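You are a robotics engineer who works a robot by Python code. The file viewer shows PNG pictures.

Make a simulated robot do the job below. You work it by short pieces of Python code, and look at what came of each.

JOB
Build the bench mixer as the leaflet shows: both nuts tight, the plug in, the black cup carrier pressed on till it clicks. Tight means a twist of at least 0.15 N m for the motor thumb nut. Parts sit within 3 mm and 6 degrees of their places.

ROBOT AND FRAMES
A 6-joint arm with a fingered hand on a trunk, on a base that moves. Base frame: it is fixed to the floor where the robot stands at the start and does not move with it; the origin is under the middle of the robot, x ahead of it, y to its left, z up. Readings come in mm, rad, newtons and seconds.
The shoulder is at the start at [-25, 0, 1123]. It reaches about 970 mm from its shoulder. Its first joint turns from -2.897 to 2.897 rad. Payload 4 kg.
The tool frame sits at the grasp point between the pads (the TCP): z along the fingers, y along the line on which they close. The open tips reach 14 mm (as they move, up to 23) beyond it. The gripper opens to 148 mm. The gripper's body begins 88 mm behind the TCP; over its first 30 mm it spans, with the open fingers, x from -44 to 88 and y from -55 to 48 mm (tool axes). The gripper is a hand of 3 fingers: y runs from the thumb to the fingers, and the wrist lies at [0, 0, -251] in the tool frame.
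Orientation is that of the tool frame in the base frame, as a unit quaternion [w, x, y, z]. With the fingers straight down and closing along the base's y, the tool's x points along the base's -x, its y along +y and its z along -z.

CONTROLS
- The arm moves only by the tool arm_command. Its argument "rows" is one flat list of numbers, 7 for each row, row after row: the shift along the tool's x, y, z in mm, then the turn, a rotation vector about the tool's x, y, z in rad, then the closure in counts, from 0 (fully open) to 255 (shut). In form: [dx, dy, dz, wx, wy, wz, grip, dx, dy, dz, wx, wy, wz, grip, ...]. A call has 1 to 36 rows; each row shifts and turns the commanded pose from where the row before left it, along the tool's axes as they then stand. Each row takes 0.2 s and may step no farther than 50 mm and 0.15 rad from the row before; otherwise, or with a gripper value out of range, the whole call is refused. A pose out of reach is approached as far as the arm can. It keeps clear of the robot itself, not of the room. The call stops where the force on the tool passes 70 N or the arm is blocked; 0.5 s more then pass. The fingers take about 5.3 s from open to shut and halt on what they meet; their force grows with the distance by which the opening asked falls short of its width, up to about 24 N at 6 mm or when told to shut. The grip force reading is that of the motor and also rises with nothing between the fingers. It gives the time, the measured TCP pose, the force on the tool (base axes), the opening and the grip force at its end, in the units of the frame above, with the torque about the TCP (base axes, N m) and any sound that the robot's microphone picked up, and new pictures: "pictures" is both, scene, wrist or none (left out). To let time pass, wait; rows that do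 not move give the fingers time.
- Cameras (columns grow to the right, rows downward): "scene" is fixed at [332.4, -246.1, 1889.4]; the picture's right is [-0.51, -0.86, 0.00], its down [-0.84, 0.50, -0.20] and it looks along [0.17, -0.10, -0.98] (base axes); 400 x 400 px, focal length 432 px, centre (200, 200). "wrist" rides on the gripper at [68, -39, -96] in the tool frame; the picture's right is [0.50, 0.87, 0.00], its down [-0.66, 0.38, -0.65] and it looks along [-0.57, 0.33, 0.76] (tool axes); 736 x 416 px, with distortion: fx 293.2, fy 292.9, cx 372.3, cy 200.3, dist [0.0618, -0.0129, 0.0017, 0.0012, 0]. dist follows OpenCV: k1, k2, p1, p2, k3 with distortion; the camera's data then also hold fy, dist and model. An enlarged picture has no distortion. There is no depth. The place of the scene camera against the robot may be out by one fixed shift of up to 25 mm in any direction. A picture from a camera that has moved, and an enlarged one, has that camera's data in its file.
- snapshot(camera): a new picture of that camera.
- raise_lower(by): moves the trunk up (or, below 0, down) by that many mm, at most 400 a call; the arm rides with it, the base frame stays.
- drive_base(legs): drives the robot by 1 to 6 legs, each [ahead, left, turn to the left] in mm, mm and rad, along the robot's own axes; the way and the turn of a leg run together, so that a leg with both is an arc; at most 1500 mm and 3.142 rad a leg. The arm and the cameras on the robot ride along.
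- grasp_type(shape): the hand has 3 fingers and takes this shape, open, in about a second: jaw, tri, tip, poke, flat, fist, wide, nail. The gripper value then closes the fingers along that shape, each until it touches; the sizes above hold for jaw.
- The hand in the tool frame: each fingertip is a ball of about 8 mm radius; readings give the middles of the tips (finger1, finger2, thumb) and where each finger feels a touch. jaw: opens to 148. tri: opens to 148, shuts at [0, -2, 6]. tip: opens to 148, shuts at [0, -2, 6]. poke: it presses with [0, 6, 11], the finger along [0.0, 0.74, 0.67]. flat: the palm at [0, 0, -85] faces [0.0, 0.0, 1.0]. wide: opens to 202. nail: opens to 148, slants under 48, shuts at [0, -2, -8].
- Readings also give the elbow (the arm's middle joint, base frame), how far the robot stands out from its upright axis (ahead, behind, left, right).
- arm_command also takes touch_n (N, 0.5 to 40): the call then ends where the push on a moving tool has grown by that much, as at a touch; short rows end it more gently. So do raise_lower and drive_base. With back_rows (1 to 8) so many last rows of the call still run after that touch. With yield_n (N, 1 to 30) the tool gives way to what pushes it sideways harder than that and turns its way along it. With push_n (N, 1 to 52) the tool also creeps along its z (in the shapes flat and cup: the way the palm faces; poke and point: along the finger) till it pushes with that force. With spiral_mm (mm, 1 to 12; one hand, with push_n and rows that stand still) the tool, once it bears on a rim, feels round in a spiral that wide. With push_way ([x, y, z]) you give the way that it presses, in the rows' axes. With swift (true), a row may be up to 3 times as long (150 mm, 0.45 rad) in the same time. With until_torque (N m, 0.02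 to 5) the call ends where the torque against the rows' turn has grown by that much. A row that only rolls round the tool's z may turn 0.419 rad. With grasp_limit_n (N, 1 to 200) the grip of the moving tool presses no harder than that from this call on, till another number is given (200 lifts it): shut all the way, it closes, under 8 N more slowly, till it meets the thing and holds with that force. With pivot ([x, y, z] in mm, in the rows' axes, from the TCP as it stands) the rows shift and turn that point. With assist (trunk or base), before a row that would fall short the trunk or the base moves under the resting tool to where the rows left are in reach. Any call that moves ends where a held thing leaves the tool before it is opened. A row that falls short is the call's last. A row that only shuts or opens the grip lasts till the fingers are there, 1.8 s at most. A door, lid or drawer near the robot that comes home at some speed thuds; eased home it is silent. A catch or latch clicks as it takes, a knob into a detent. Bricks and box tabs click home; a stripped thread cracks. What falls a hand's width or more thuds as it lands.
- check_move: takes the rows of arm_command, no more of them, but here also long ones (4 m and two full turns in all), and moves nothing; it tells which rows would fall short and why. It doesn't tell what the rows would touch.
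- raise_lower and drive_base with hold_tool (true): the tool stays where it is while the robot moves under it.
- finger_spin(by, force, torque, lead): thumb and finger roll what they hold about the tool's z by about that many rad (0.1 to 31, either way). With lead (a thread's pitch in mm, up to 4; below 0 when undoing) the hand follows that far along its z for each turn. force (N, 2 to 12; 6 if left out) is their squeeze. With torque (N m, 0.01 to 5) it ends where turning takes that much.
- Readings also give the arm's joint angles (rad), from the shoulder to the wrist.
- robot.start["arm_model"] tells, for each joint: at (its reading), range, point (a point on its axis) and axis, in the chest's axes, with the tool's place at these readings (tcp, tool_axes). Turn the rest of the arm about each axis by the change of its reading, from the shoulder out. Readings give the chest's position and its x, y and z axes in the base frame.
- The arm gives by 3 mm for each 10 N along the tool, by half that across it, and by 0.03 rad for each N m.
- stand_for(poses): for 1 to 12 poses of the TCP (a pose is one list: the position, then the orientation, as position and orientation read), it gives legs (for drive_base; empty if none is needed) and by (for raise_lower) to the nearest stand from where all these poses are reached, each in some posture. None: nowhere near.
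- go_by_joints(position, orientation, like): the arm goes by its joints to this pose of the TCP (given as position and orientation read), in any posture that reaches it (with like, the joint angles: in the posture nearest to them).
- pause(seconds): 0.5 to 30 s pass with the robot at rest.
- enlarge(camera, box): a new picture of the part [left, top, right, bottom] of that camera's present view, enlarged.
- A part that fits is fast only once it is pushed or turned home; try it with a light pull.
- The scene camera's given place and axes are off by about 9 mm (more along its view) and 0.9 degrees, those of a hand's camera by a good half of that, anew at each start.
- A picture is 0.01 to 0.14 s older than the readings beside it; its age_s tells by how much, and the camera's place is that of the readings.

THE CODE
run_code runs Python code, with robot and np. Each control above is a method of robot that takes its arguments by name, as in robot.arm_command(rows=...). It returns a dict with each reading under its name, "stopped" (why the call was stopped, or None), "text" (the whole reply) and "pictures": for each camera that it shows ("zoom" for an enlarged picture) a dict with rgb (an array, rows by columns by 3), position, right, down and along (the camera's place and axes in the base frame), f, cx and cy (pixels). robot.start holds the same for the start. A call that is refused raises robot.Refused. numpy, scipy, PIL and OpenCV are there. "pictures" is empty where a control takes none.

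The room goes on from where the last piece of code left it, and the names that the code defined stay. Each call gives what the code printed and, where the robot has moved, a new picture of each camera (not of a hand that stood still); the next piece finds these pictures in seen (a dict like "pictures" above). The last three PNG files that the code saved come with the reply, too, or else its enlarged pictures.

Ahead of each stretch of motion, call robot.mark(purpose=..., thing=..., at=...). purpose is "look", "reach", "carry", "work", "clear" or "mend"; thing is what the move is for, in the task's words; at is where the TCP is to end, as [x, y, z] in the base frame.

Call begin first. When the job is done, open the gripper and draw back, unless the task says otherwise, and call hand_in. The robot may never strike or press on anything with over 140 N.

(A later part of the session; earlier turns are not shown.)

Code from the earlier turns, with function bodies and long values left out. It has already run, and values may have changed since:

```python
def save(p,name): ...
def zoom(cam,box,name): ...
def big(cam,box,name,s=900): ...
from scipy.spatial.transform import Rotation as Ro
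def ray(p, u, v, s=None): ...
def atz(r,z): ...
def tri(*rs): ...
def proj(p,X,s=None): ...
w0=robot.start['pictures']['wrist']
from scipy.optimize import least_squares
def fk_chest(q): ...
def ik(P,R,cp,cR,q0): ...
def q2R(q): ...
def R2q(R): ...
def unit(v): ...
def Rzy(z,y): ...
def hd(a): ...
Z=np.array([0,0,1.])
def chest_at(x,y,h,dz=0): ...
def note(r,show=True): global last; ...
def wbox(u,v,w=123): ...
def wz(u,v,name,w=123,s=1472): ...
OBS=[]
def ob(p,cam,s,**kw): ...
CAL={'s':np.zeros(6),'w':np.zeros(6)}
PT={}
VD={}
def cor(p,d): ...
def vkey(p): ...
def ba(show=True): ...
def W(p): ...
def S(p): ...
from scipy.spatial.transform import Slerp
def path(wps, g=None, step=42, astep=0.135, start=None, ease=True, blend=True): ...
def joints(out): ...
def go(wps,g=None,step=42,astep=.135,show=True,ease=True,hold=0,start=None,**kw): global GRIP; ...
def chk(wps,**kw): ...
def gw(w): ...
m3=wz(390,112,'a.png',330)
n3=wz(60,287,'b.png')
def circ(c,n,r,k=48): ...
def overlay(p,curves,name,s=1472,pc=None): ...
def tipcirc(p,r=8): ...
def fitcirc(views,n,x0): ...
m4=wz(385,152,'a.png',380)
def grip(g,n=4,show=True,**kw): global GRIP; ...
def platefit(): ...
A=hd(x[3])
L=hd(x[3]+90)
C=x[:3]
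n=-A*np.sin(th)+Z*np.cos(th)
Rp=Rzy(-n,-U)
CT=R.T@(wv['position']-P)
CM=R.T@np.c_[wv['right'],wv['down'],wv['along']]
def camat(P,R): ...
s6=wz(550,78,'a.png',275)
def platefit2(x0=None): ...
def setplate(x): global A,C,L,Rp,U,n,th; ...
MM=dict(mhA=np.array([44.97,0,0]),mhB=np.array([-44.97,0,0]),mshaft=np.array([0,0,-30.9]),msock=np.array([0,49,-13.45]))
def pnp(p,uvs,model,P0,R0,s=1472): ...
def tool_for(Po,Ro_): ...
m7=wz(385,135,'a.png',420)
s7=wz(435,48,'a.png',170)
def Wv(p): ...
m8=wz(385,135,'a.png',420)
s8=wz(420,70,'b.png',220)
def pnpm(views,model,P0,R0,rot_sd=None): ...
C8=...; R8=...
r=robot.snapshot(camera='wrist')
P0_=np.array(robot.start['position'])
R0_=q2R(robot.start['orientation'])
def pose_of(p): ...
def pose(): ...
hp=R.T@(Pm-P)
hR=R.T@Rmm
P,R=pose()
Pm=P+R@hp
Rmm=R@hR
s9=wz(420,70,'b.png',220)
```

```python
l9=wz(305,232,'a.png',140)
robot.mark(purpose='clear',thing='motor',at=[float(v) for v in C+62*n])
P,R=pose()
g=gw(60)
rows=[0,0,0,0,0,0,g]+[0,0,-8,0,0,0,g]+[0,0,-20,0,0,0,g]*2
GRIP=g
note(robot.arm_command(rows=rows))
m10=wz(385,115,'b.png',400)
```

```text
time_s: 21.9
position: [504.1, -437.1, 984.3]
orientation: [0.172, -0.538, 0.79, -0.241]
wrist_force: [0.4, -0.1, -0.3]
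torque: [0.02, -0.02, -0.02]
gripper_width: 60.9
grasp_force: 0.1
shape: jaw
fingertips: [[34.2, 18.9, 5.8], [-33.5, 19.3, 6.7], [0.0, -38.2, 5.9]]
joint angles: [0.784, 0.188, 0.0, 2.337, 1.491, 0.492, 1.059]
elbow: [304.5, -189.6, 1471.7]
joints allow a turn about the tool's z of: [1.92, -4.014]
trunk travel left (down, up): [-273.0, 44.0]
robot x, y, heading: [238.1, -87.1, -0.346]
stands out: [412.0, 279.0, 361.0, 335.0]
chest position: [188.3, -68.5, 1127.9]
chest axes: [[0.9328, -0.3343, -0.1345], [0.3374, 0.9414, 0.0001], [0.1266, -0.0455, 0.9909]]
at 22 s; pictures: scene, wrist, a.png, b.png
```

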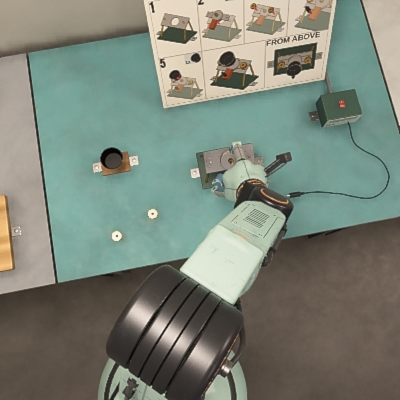

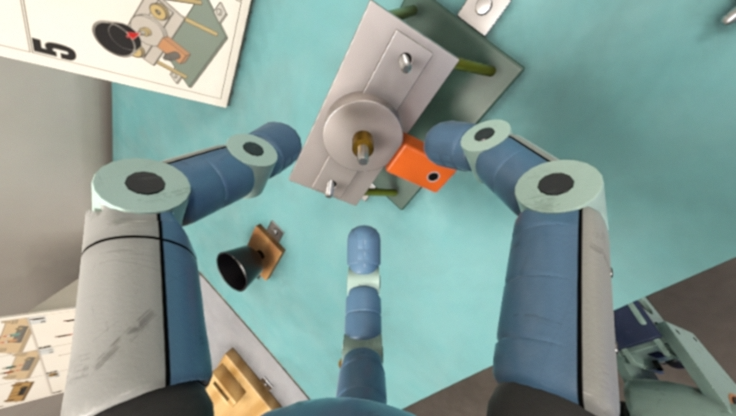

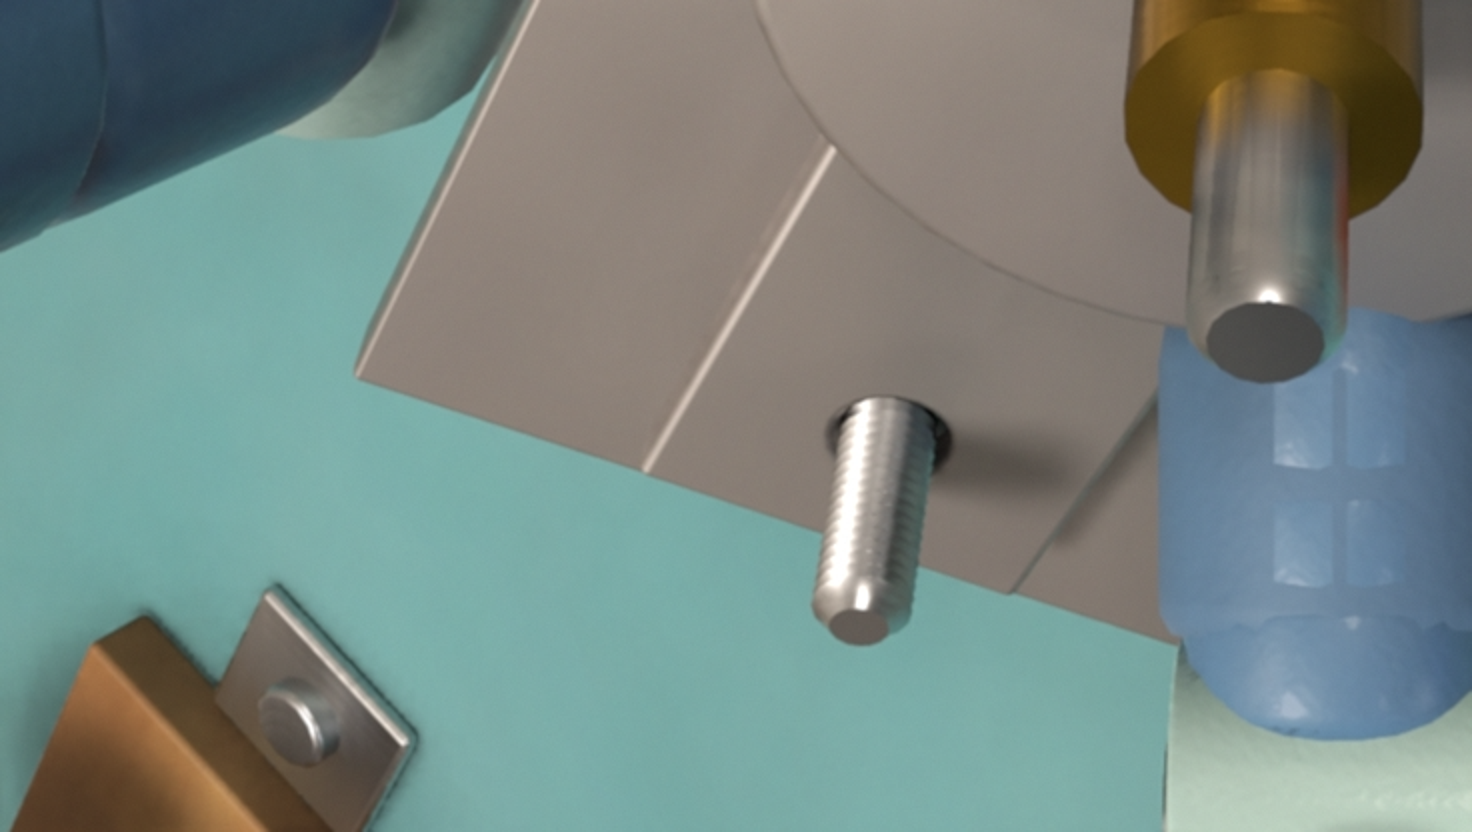

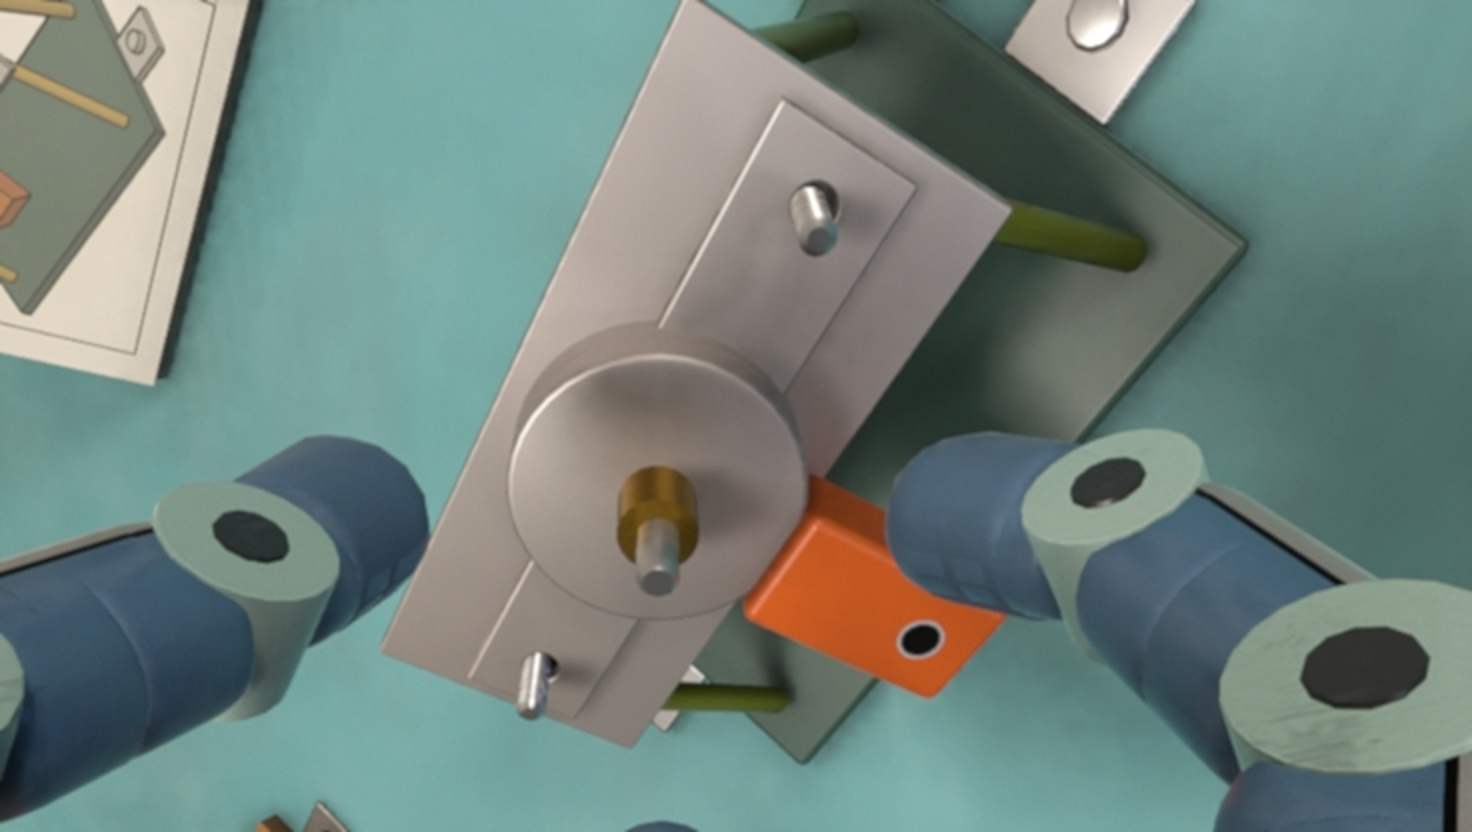

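```python
ob(s9,'w',1472,pBR=(393,71),pFR=(1159,573),stR=(713,669),sbR=(1316,93))
ob(l9,'w',1472,pBL=(356,377),stL=(859,626),cbR=(290,728))
ob(m10,'w',1472,stR=(819,240),stL=(530,711),pFR=(1012,209),pBL=(383,651),pFL=(634,748),shaft=(657,580),sock=(920,640),sbR=(1096,16))
ob(s8,'w',1472,pBR=(399,14),pFR=(1089,471),stR=(682,548),sbR=(1248,48)); ob(m8,'w',1472,pBL=(360,668))
def ba(show=True,only=None):
    names=sorted({o[3] for o in OBS if len({vkey(x[0]) for x in OBS if x[3]==o[3]})>1})
    views=sorted({vkey(o[0]) for o in OBS if o[1]=='w'})
    x0=[CAL['s'],CAL['w']]
    for nme in names: x0.append(tri(*[ray(cor(o[0],CAL[o[1]]),*o[4],o[2]) for o in OBS if o[3]==nme])[0])
    x0=np.r_[np.concatenate(x0),np.zeros(6*len(views))]; N=12+3*len(names)
    ol=[o for o in OBS if o[3] in names]
    def f(x,det=False):
        r=[]; cache={}
        for p,cam,s,k,uv in ol:
            if id(p) not in cache:
                if cam=='s': d=x[:6]
                else:
                    j=N+6*views.index(vkey(p)); d=x[6:12]+x[j:j+6]
                cache[id(p)]=cor(p,d)
            i=12+3*names.index(k)
            r+=list((proj(cache[id(p)],x[i:i+3],s)-uv)/(1 if det else (2 if k[0]=='p' or k[1]=='b' else 1)))
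        if det: return np.array(r).reshape(-1,2)
        return np.r_[r,x[:3]/15,x[3:6]/.012,x[6:9]/4,x[9:12]/.006,(x[N:].reshape(-1,6)/[.5,.5,.5,.0012,.0012,.0012]).ravel()]
    s=least_squares(f,x0,x_scale='jac'); x=s.x
    sd=np.sqrt(np.diag(np.linalg.inv(s.jac.T@s.jac)))
    CAL['s']=x[:6]; CAL['w']=x[6:12]
    for i,k in enumerate(names): PT[k]=x[12+3*i:15+3*i]
    for j,v in enumerate(views): VD[v]=x[N+6*j:N+6*j+6]
    if show:
        print('cost',s.cost*2,'n',len(ol)*2-3*len(names)); print('scene',x[:3],x[3:6]*1e3); print('wrist',x[6:9],x[9:12]*1e3,'sd',sd[6:9],sd[9:12]*1e3)
        for i,k in enumerate(names):
            if only is None or k in only: print(k,PT[k],sd[12+3*i:15+3*i])
        for o,e in zip(ol,f(x,True)):
            if np.abs(e).max()>3: print('  res',o[1],o[3],np.array(vkey(o[0])),e)
ba()
for v in VD: print(np.array(v),VD[v][:3],VD[v][3:]*1e3)
x=platefit2(); setplate(x)
t=PT['nut1']
overlay(n3,[circ(t,Z,11.5),circ(t-8*Z,Z,11.5),circ(t-13*Z,Z,8),circ(t,Z,3.3)],'a.png',pc=Wv(n3))
```

```text
cost 86.21515562818175 n 94
scene [-9.897  1.825 -5.138] [-5.524  8.661 13.827]
wrist [ 3.326  1.45  -5.696] [2.451 5.617 0.926] sd [0.777 0.969 1.129] [1.384 1.977 1.806]
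cbL [ 706.253 -172.977  865.391] [0.477 0.386 1.436]
cbR [ 672.864 -260.917  865.469] [0.446 0.338 1.38 ]
mhA [ 899.871 -189.897  882.771] [0.666 0.623 1.344]
mhB [ 824.752 -238.94   882.53 ] [0.538 0.465 1.312]
mshaft [ 862.217 -214.588  913.37 ] [0.605 0.539 1.307]
msock [ 888.989 -255.421  896.035] [0.643 0.583 1.318]
nut1 [ 531.51  -231.574  874.569] [0.436 0.418 1.306]
nut2 [ 530.083 -132.232  874.843] [0.527 0.498 1.406]
pBL [ 577.204 -401.448  951.192] [0.595 0.499 1.356]
pBR [ 536.492 -508.633  951.946] [0.71  0.661 1.419]
pFL [ 538.912 -386.593  920.624] [0.616 0.557 1.537]
pFR [ 498.019 -493.754  922.712] [0.661 0.674 1.484]
sbL [ 567.068 -371.147  866.218] [0.542 0.494 1.334]
sbR [ 509.309 -523.805  865.843] [0.724 0.742 1.38 ]
stL [ 545.014 -402.413  949.027] [0.532 0.481 1.334]
stR [ 512.788 -486.054  950.343] [0.653 0.636 1.406]
  res s pFR [ 332.4 -246.1 1889.4] [ 1.903 -3.062]
  res w pBR [ 570.4 -416.9 1159.6] [ 1.336 -4.96 ]
  res w pBL [ 466.6 -494.2 1074.6] [-3.328 -2.5  ]
  res w cbR [ 466.6 -494.2 1074.6] [3.121 0.751]
[ 278.6  -22.2 1308.8] [ 0.089 -0.005 -0.049] [-0.089 -0.033  0.19 ]
[ 493.  -200.9 1309.6] [-0.499  0.04  -0.09 ] [ 0.136 -1.108 -0.593]
[ 748.  -122.3 1180.7] [ 0.109 -0.684 -0.249] [1.315 0.451 0.238]
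[ 894.8 -143.9 1033.7] [-0.267  0.333  0.346] [-0.259 -0.197  0.584]
[ 899.2 -145.5  988.5] [ 0.482  0.149 -0.298] [-0.448  0.192 -0.311]
[ 570.4 -416.9 1159.6] [ 0.081  0.11  -0.444] [ 0.527 -0.319  0.967]
[ 466.6 -494.2 1074.6] [ 0.182  0.251 -0.17 ] [0.575 1.888 1.452]
[ 458.9 -494.  1084.6] [-0.12   0.046 -0.303] [-0.765  0.117 -1.335]
[ 472.1 -499.6 1060.7] [-0.506 -0.15   0.857] [-0.907 -0.644 -0.447]
[ 482.2 -502.2 1046.7] [ 0.501 -0.068  0.31 ] [ 0.013 -0.12  -0.708]
[ 537.621 -447.782  936.682  -20.752    0.623   57.145   25.405   16.07    44.476] 35.70283548636633 6.348729937708072
at 22 s; pictures: a.png
```

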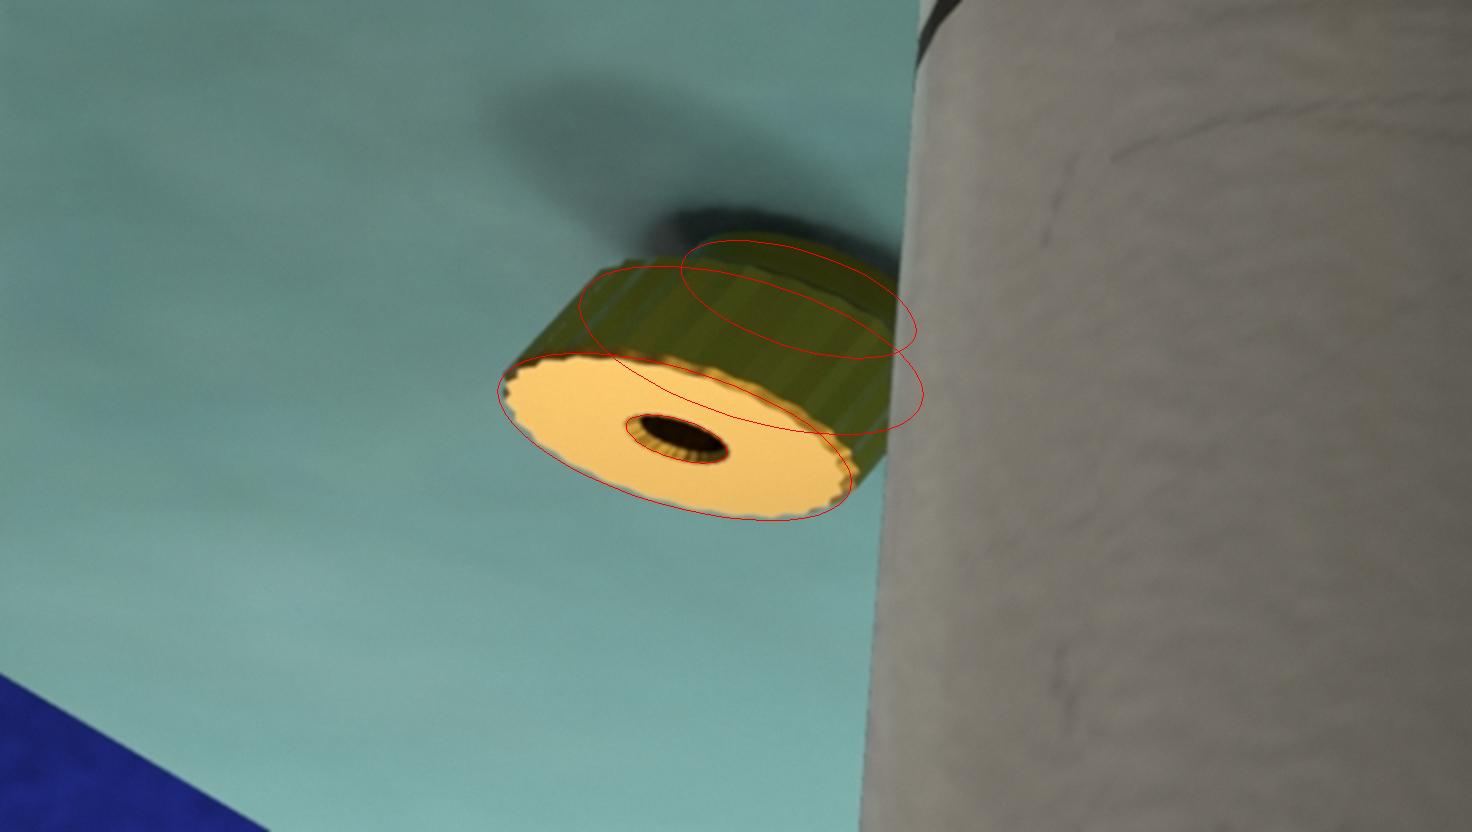

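```python
def Rzd(a): return Ro.from_rotvec([0,0,np.radians(a)]).as_matrix()
t=PT['nut1']; Rn1=Rzy(-Z,-A)@Rzd(-30)
robot.mark(purpose='reach',thing='motor thumb nut',at=[float(t[0]),float(t[1]),876.5])
note(robot.grasp_type(shape='tip')); GRIP=0
wps=[(np.array([520,-300,965.]),Slerp([0,1],Ro.from_matrix([Rp,Rn1]))(.7).as_matrix()),(np.r_[t[:2],912],Rn1)]
chk(wps+[(np.r_[t[:2],876],Rn1)])
```

```text
time_s: 22.8
position: [504.2, -436.9, 984.2]
orientation: [0.172, -0.538, 0.79, -0.24]
wrist_force: [-0.2, 0.6, -0.1]
torque: [-0.01, -0.04, 0.02]
gripper_width: 143.2
grasp_force: 0.0
shape: tip
fingertips: [[69.9, 40.7, 6.6], [-70.5, 40.2, 6.1], [0.0, -80.8, 5.8]]
joint angles: [0.784, 0.188, 0.0, 2.337, 1.489, 0.492, 1.059]
elbow: [306.4, -191.5, 1469.3]
trunk travel left (down, up): [-273.0, 44.0]
robot x, y, heading: [238.1, -87.1, -0.346]
stands out: [450.0, 279.0, 361.0, 335.0]
chest position: [188.2, -68.3, 1127.9]
chest axes: [[0.9328, -0.3343, -0.1344], [0.3374, 0.9414, 0.0], [0.1265, -0.0453, 0.9909]]
[ 506.319 -422.186  982.329] [0.749 0.169 0.    2.345 1.395 0.463 1.136] 0.0 
[ 509.59  -392.971  978.186] [0.671 0.135 0.    2.359 1.178 0.415 1.324] 0.0 
[ 512.861 -363.755  974.042] [0.583 0.109 0.    2.367 0.918 0.388 1.564] 0.0 
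[ 516.132 -334.54   969.899] [0.487 0.092 0.    2.368 0.641 0.388 1.833] 0.0 
[ 519.404 -305.325  965.755] [0.383 0.086 0.    2.362 0.388 0.419 2.084] 0.0 
[ 524.006 -276.182  946.551] [0.275 0.129 0.    2.361 0.226 0.421 2.263] 0.0 
[ 528.906 -247.054  923.99 ] [0.167 0.194 0.    2.349 0.093 0.427 2.421] 0.0 
[ 531.51  -231.574  894.584] [0.11  0.28  0.    2.342 0.039 0.385 2.49 ] 0.0 
[ 531.51  -231.574  876.   ] [0.11  0.332 0.    2.344 0.045 0.331 2.485] 0.0 
9 every row is in reach
fingertips at the last pose, as now bent (base frame): [[501.0, -307.0, 868.0], [479.0, -168.0, 868.0], [610.0, -218.0, 869.0]]
at 23 s; pictures: scene, wrist
```

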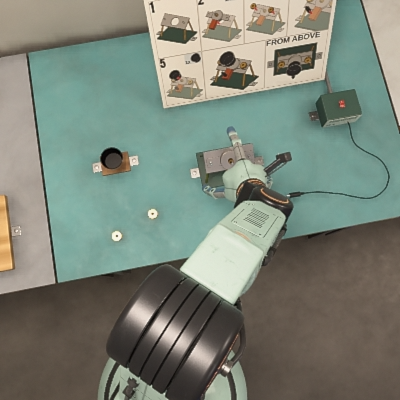

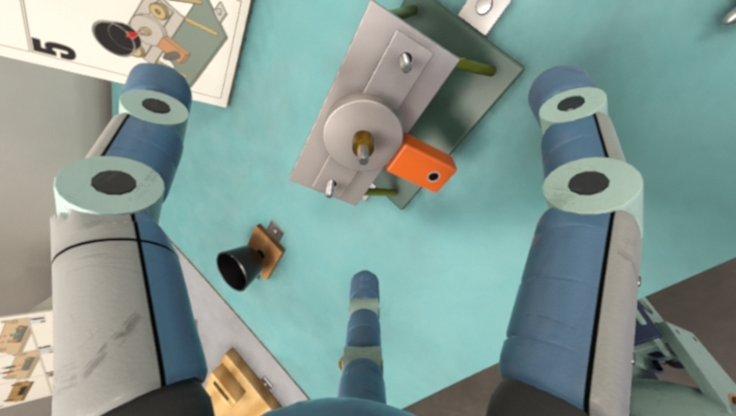

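```python
def gt(w): return int(round((143.2-w)/143.2*255))
go(wps,g=gt(38),step=20,astep=.08);
n11=wz(365,130,'a.png',200)
print(proj(W(n11),PT['nut1'],1472))
```

```text
time_s: 25.9
position: [530.4, -231.5, 910.2]
orientation: [0.003, 0.761, -0.648, 0.004]
wrist_force: [1.1, 0.6, -1.2]
torque: [-0.04, 0.02, 0.02]
gripper_width: 39.3
grasp_force: 0.1
shape: tip
fingertips: [[24.2, 14.4, 6.5], [-24.5, 14.3, 6.0], [-0.4, -28.7, 5.2]]
joint angles: [0.105, 0.232, 0.0, 2.344, 0.017, 0.426, 2.517]
elbow: [367.1, -148.3, 1460.6]
joints allow a turn about the tool's z of: [0.524, -5.411]
trunk travel left (down, up): [-273.0, 44.0]
robot x, y, heading: [238.1, -87.1, -0.346]
stands out: [417.0, 279.0, 361.0, 260.0]
chest position: [188.1, -68.3, 1127.9]
chest axes: [[0.9328, -0.3343, -0.1343], [0.3374, 0.9414, 0.0], [0.1264, -0.0453, 0.9909]]
[714.03  529.211]
at 26 s; pictures: scene, wrist, a.png
```

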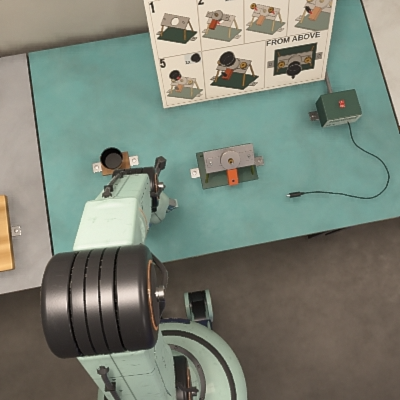

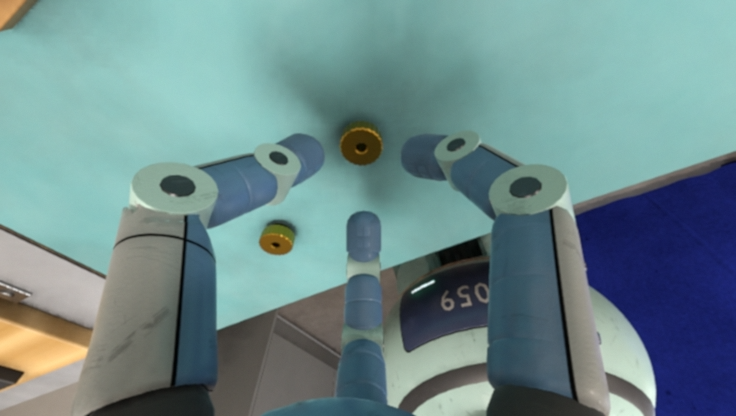

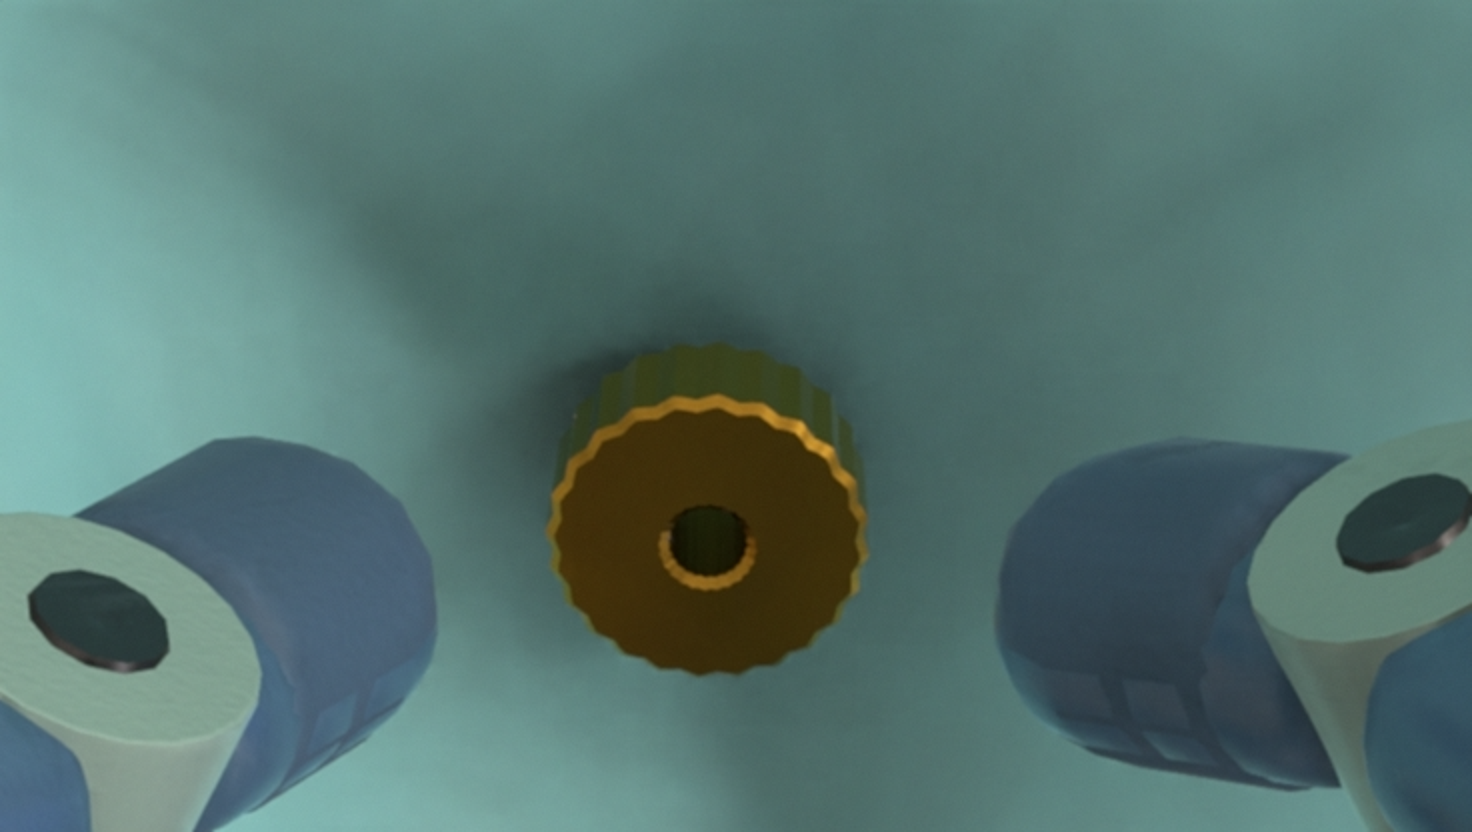

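```python
zs2=big('scene',[198,132,264,198],'b.png',1000)
n11b=wz(277,240,'c.png')
ob(n11,'w',1472,nut1=(708,547))
ba(only=['nut1','nut2'])
t=atz(ray(W(n11),708,547,1472),PT['nut1'][2]); print(t,pose()[0])
go([(t+[0,0,2.0],Rn1)],step=14,show=False); print(last['position'],last['wrist_force'],pose()[0])
grip(255,2,grasp_limit_n=12)
n12=wz(365,185,'a.png',200)
```

```text
cost 89.27138960792183 n 96
scene [-10.086   1.779  -7.139] [-5.82   8.987 14.173]
wrist [ 3.697  1.278 -6.291] [1.685 5.088 1.077] sd [0.56  0.93  0.898] [1.307 1.701 1.687]
nut1 [ 531.235 -231.327  874.91 ] [0.347 0.381 1.148]
nut2 [ 529.824 -131.904  875.221] [0.411 0.445 1.26 ]
  res s pFR [ 332.4 -246.1 1889.4] [ 1.858 -3.075]
  res w pBR [ 570.4 -416.9 1159.6] [ 1.394 -5.097]
  res w pBL [ 466.6 -494.2 1074.6] [-3.371 -2.498]
  res w cbR [ 466.6 -494.2 1074.6] [3.111 0.707]
[ 530.961 -230.616  874.91 ] [ 529.872 -231.213  911.771]
[530.2, -230.1, 877.2] [-1.1, -0.1, 0.0] [ 529.479 -230.279  878.061]
time_s: 28.7
position: [530.1, -230.2, 877.3]
orientation: [-0.001, 0.762, -0.648, -0.003]
wrist_force: [0.2, -0.8, -0.2]
mean force: [0.15, 0.03, 0.01]
torque: [-0.01, -0.01, 0.0]
gripper_width: 18.9
grasp_force: 8.9
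shape: tip
fingertips: [[13.5, 9.1, 5.8], [-14.2, 8.9, 6.0], [0.1, -16.0, 4.6]]
touch: [[9.1, 6.6, 5.7], [-11.1, 5.8, 5.1], [0.1, -9.8, 6.1]]
joint angles: [0.108, 0.326, 0.0, 2.346, 0.054, 0.339, 2.478]
elbow: [397.8, -164.5, 1441.8]
joints allow a turn about the tool's z of: [0.524, -5.411]
trunk travel left (down, up): [-273.0, 44.0]
robot x, y, heading: [238.1, -87.1, -0.346]
stands out: [418.0, 279.0, 361.0, 260.0]
chest position: [188.2, -68.3, 1127.8]
chest axes: [[0.9328, -0.3343, -0.1344], [0.3374, 0.9414, 0.0], [0.1265, -0.0453, 0.9909]]
at 29 s; pictures: scene, wrist, b.png, c.png, a.png
```

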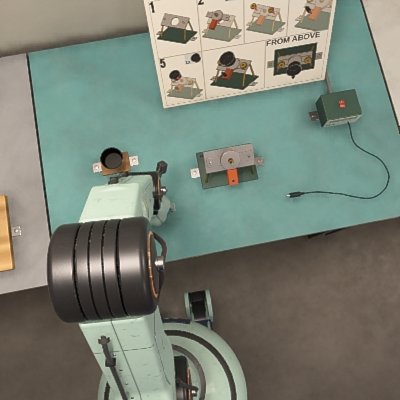

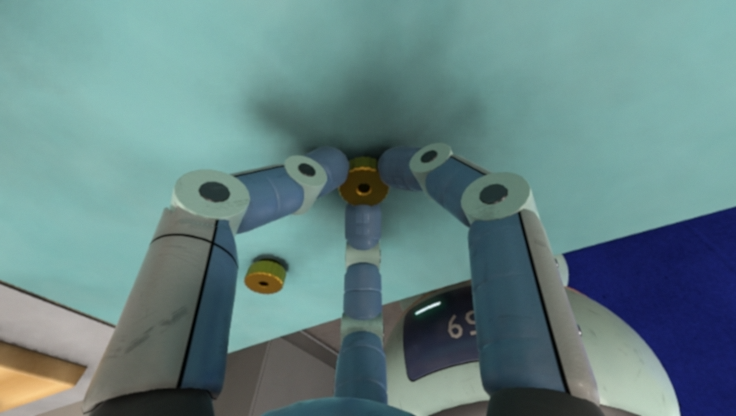

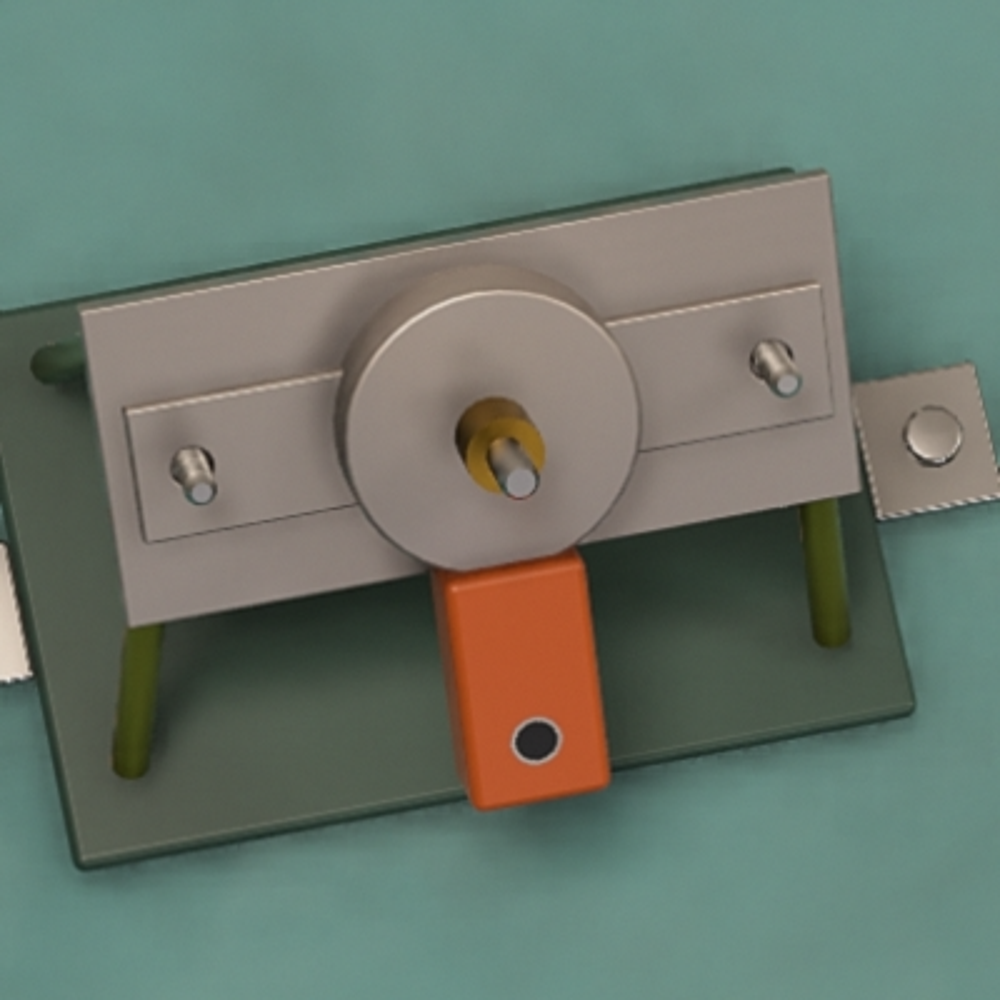

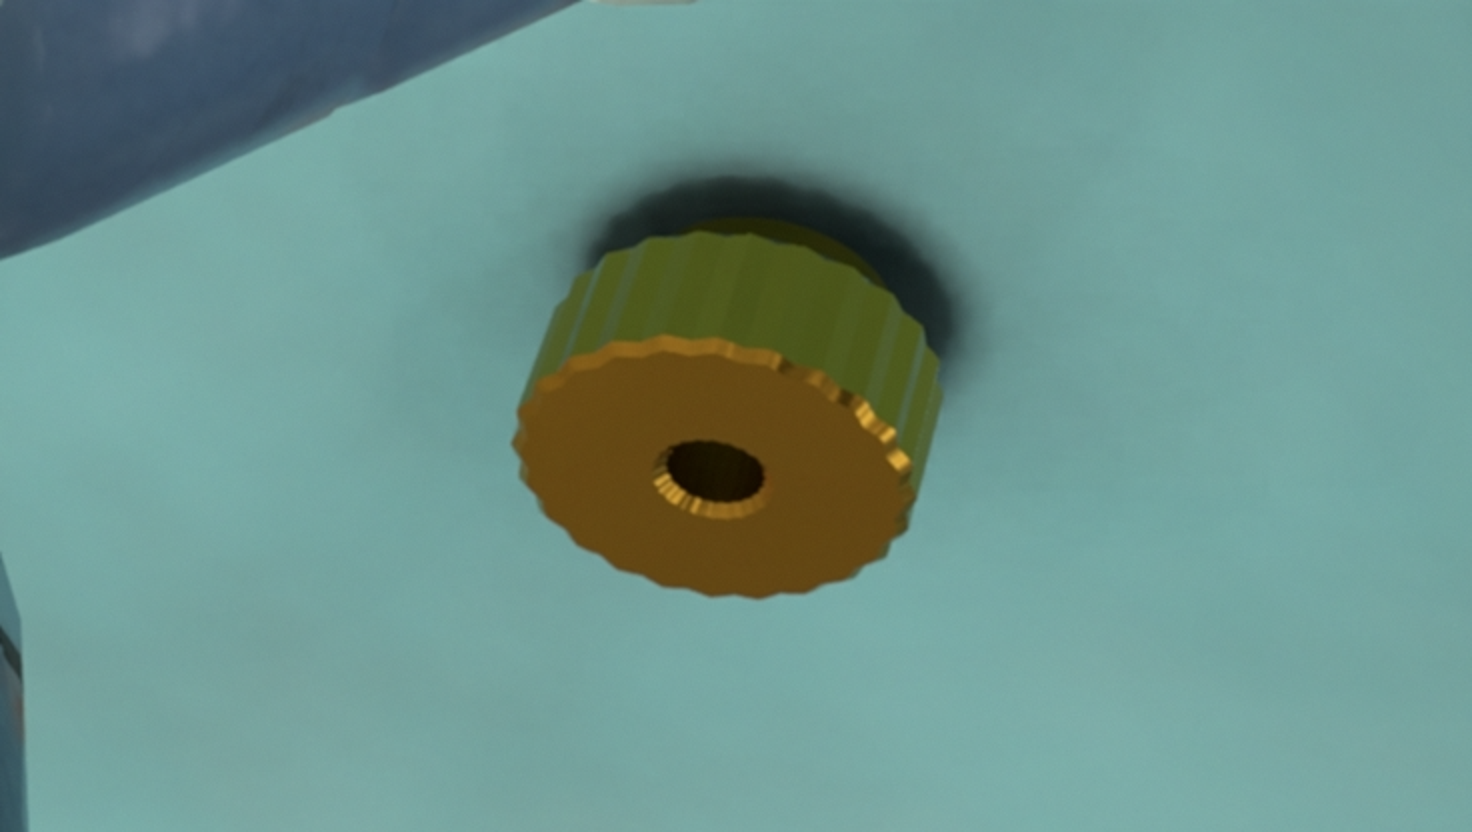

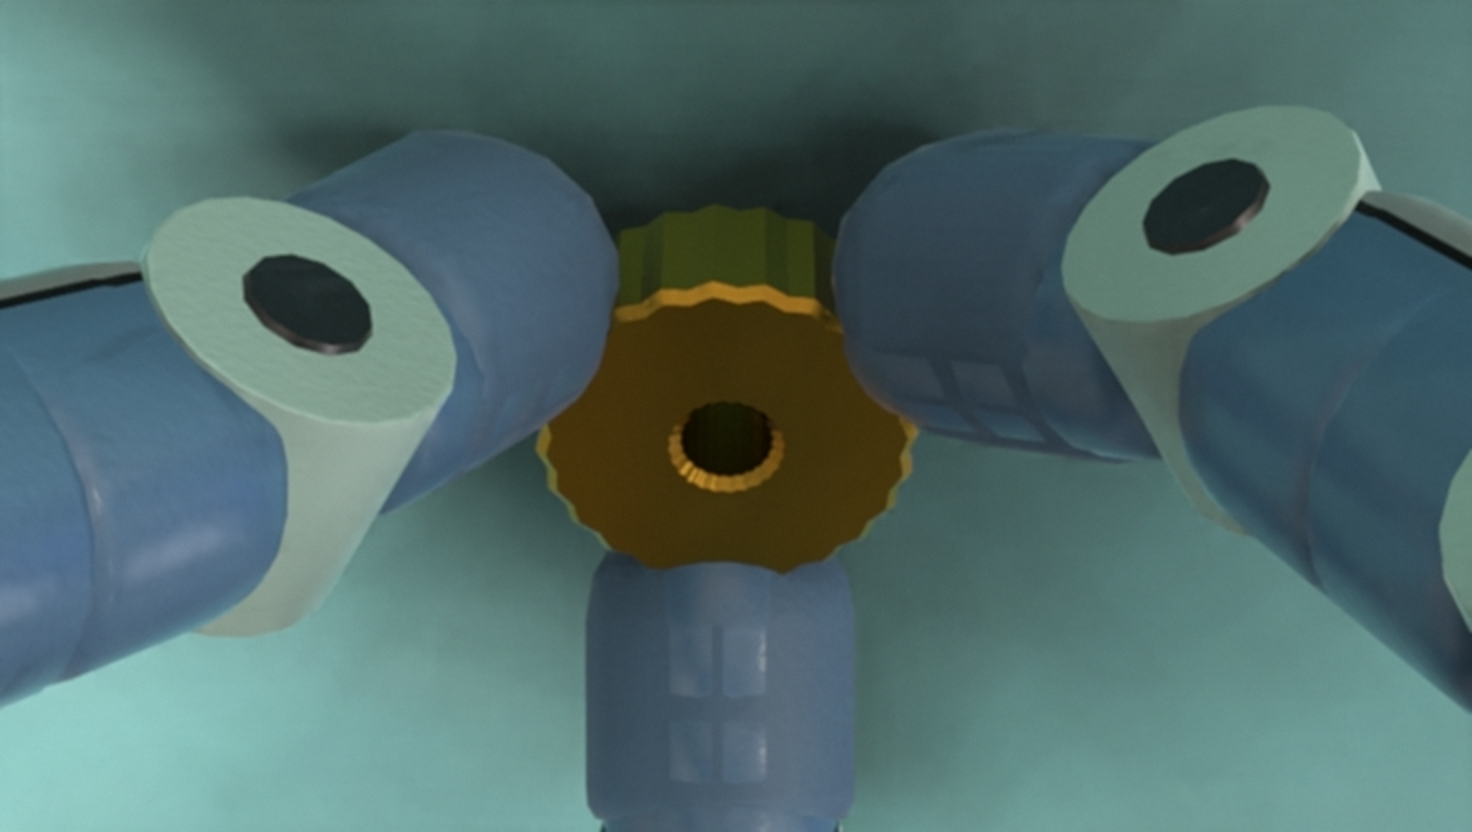

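```python
ob(n11b,'w',1472,nut2=(712,479))
ob(zs2,'s',1000,shaft=(519,482),sock=(537,740),stL=(201.5,492.5),stR=(789,384))
P,R=pose(); nt=atz(ray(W(n12),726,446,1472),PT['nut1'][2]); hn=R.T@(nt-P); print(hn)
SR=C-45*L+16*n; SL=C+45*L+16*n; print(SR,PT['stR'],SL,PT['stL'])
RR=Rp@Rzd(-30)
def nut_tcp(Sx,gap,Rt): return Sx+(gap+14)*n-Rt@hn
robot.mark(purpose='carry',thing='motor thumb nut',at=[float(v) for v in nut_tcp(SR,0,RR)])
sl=Slerp([0,1],Ro.from_matrix([R,RR]))
wps=[(P+[0,0,25],R),(np.array([512,-330,985.]),sl(.5).as_matrix()),(nut_tcp(SR,45,RR)+30*L,sl(.95).as_matrix()),(nut_tcp(SR,23,RR),RR)]
go(wps,step=32,astep=.1);
n13=wz(365,160,'a.png',240)
print(proj(W(n13),SR,1472))
```

```text
[-0.99   1.184  3.235]
[ 512.945 -486.554  949.675] [ 512.486 -486.376  950.31 ] [ 544.833 -402.393  949.675] [ 544.776 -402.555  949.097]
time_s: 31.4
position: [495.6, -477.8, 980.5]
orientation: [-0.105, 0.727, -0.614, 0.289]
wrist_force: [0.7, 0.9, -0.4]
torque: [0.02, 0.03, 0.01]
gripper_width: 18.5
grasp_force: 11.2
shape: tip
fingertips: [[13.5, 8.0, 5.7], [-14.2, 8.9, 6.0], [0.4, -15.9, 6.2]]
touch: [[10.1, 6.3, 5.6], [-9.9, 5.4, 5.2], [0.6, -10.7, 5.7]]
joint angles: [0.857, 0.272, 0.0, 2.244, 1.466, 0.548, 0.483]
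elbow: [305.8, -224.2, 1458.6]
joints allow a turn about the tool's z of: [2.443, -3.491]
trunk travel left (down, up): [-273.0, 44.0]
robot x, y, heading: [238.1, -87.1, -0.346]
stands out: [402.0, 279.0, 361.0, 344.0]
chest position: [188.2, -68.3, 1127.9]
chest axes: [[0.9328, -0.3343, -0.1344], [0.3374, 0.9414, 0.0], [0.1265, -0.0453, 0.9909]]
[757.026 382.225]
at 31 s; pictures: scene, wrist, a.png
```

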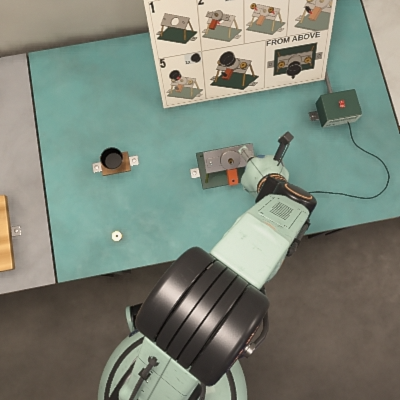

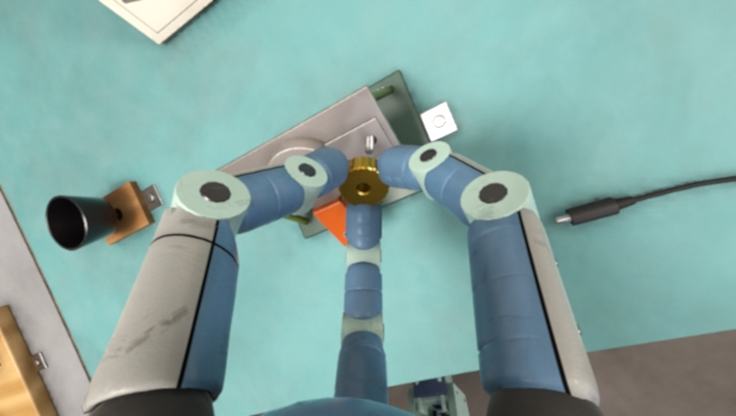

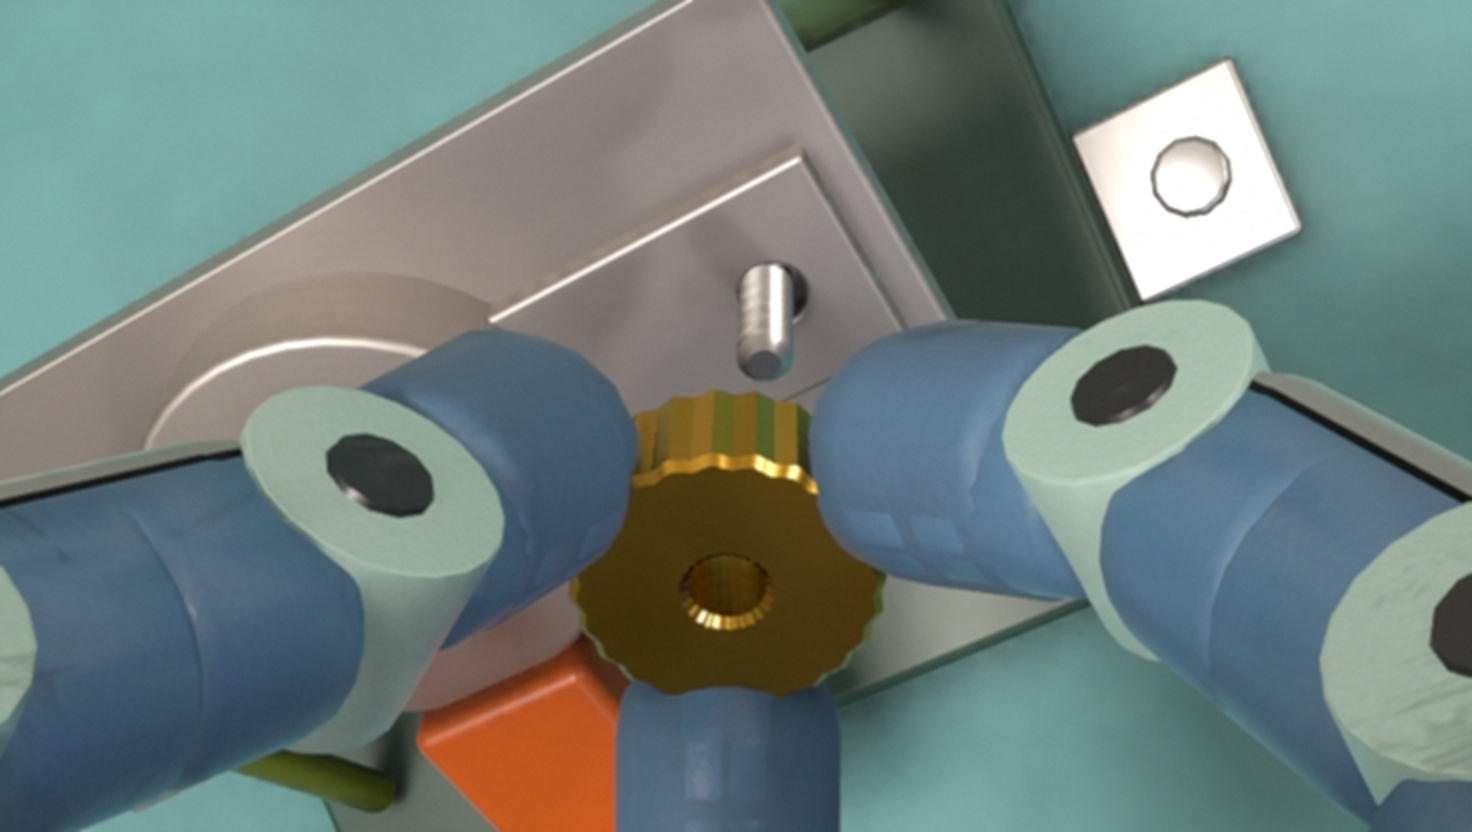

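```python
s13=wz(400,105,'a.png',150); c13=wz(105,215,'b.png',150); p13=wz(605,205,'c.png',135)
for p in (s13,c13): print({k:proj(W(p),PT[k],1472).round() for k in ('pBR','sbR','cbR','stR')})
```

```text
{'pBR': array([401., 274.]), 'sbR': array([1110.,  592.]), 'cbR': array([-1675.,  1338.]), 'stR': array([429., 908.])}
{'pBR': array([3243., -817.]), 'sbR': array([3962., -494.]), 'cbR': array([1136.,  263.]), 'stR': array([3271., -174.])}
at 31 s; pictures: a.png, b.png, c.png
```

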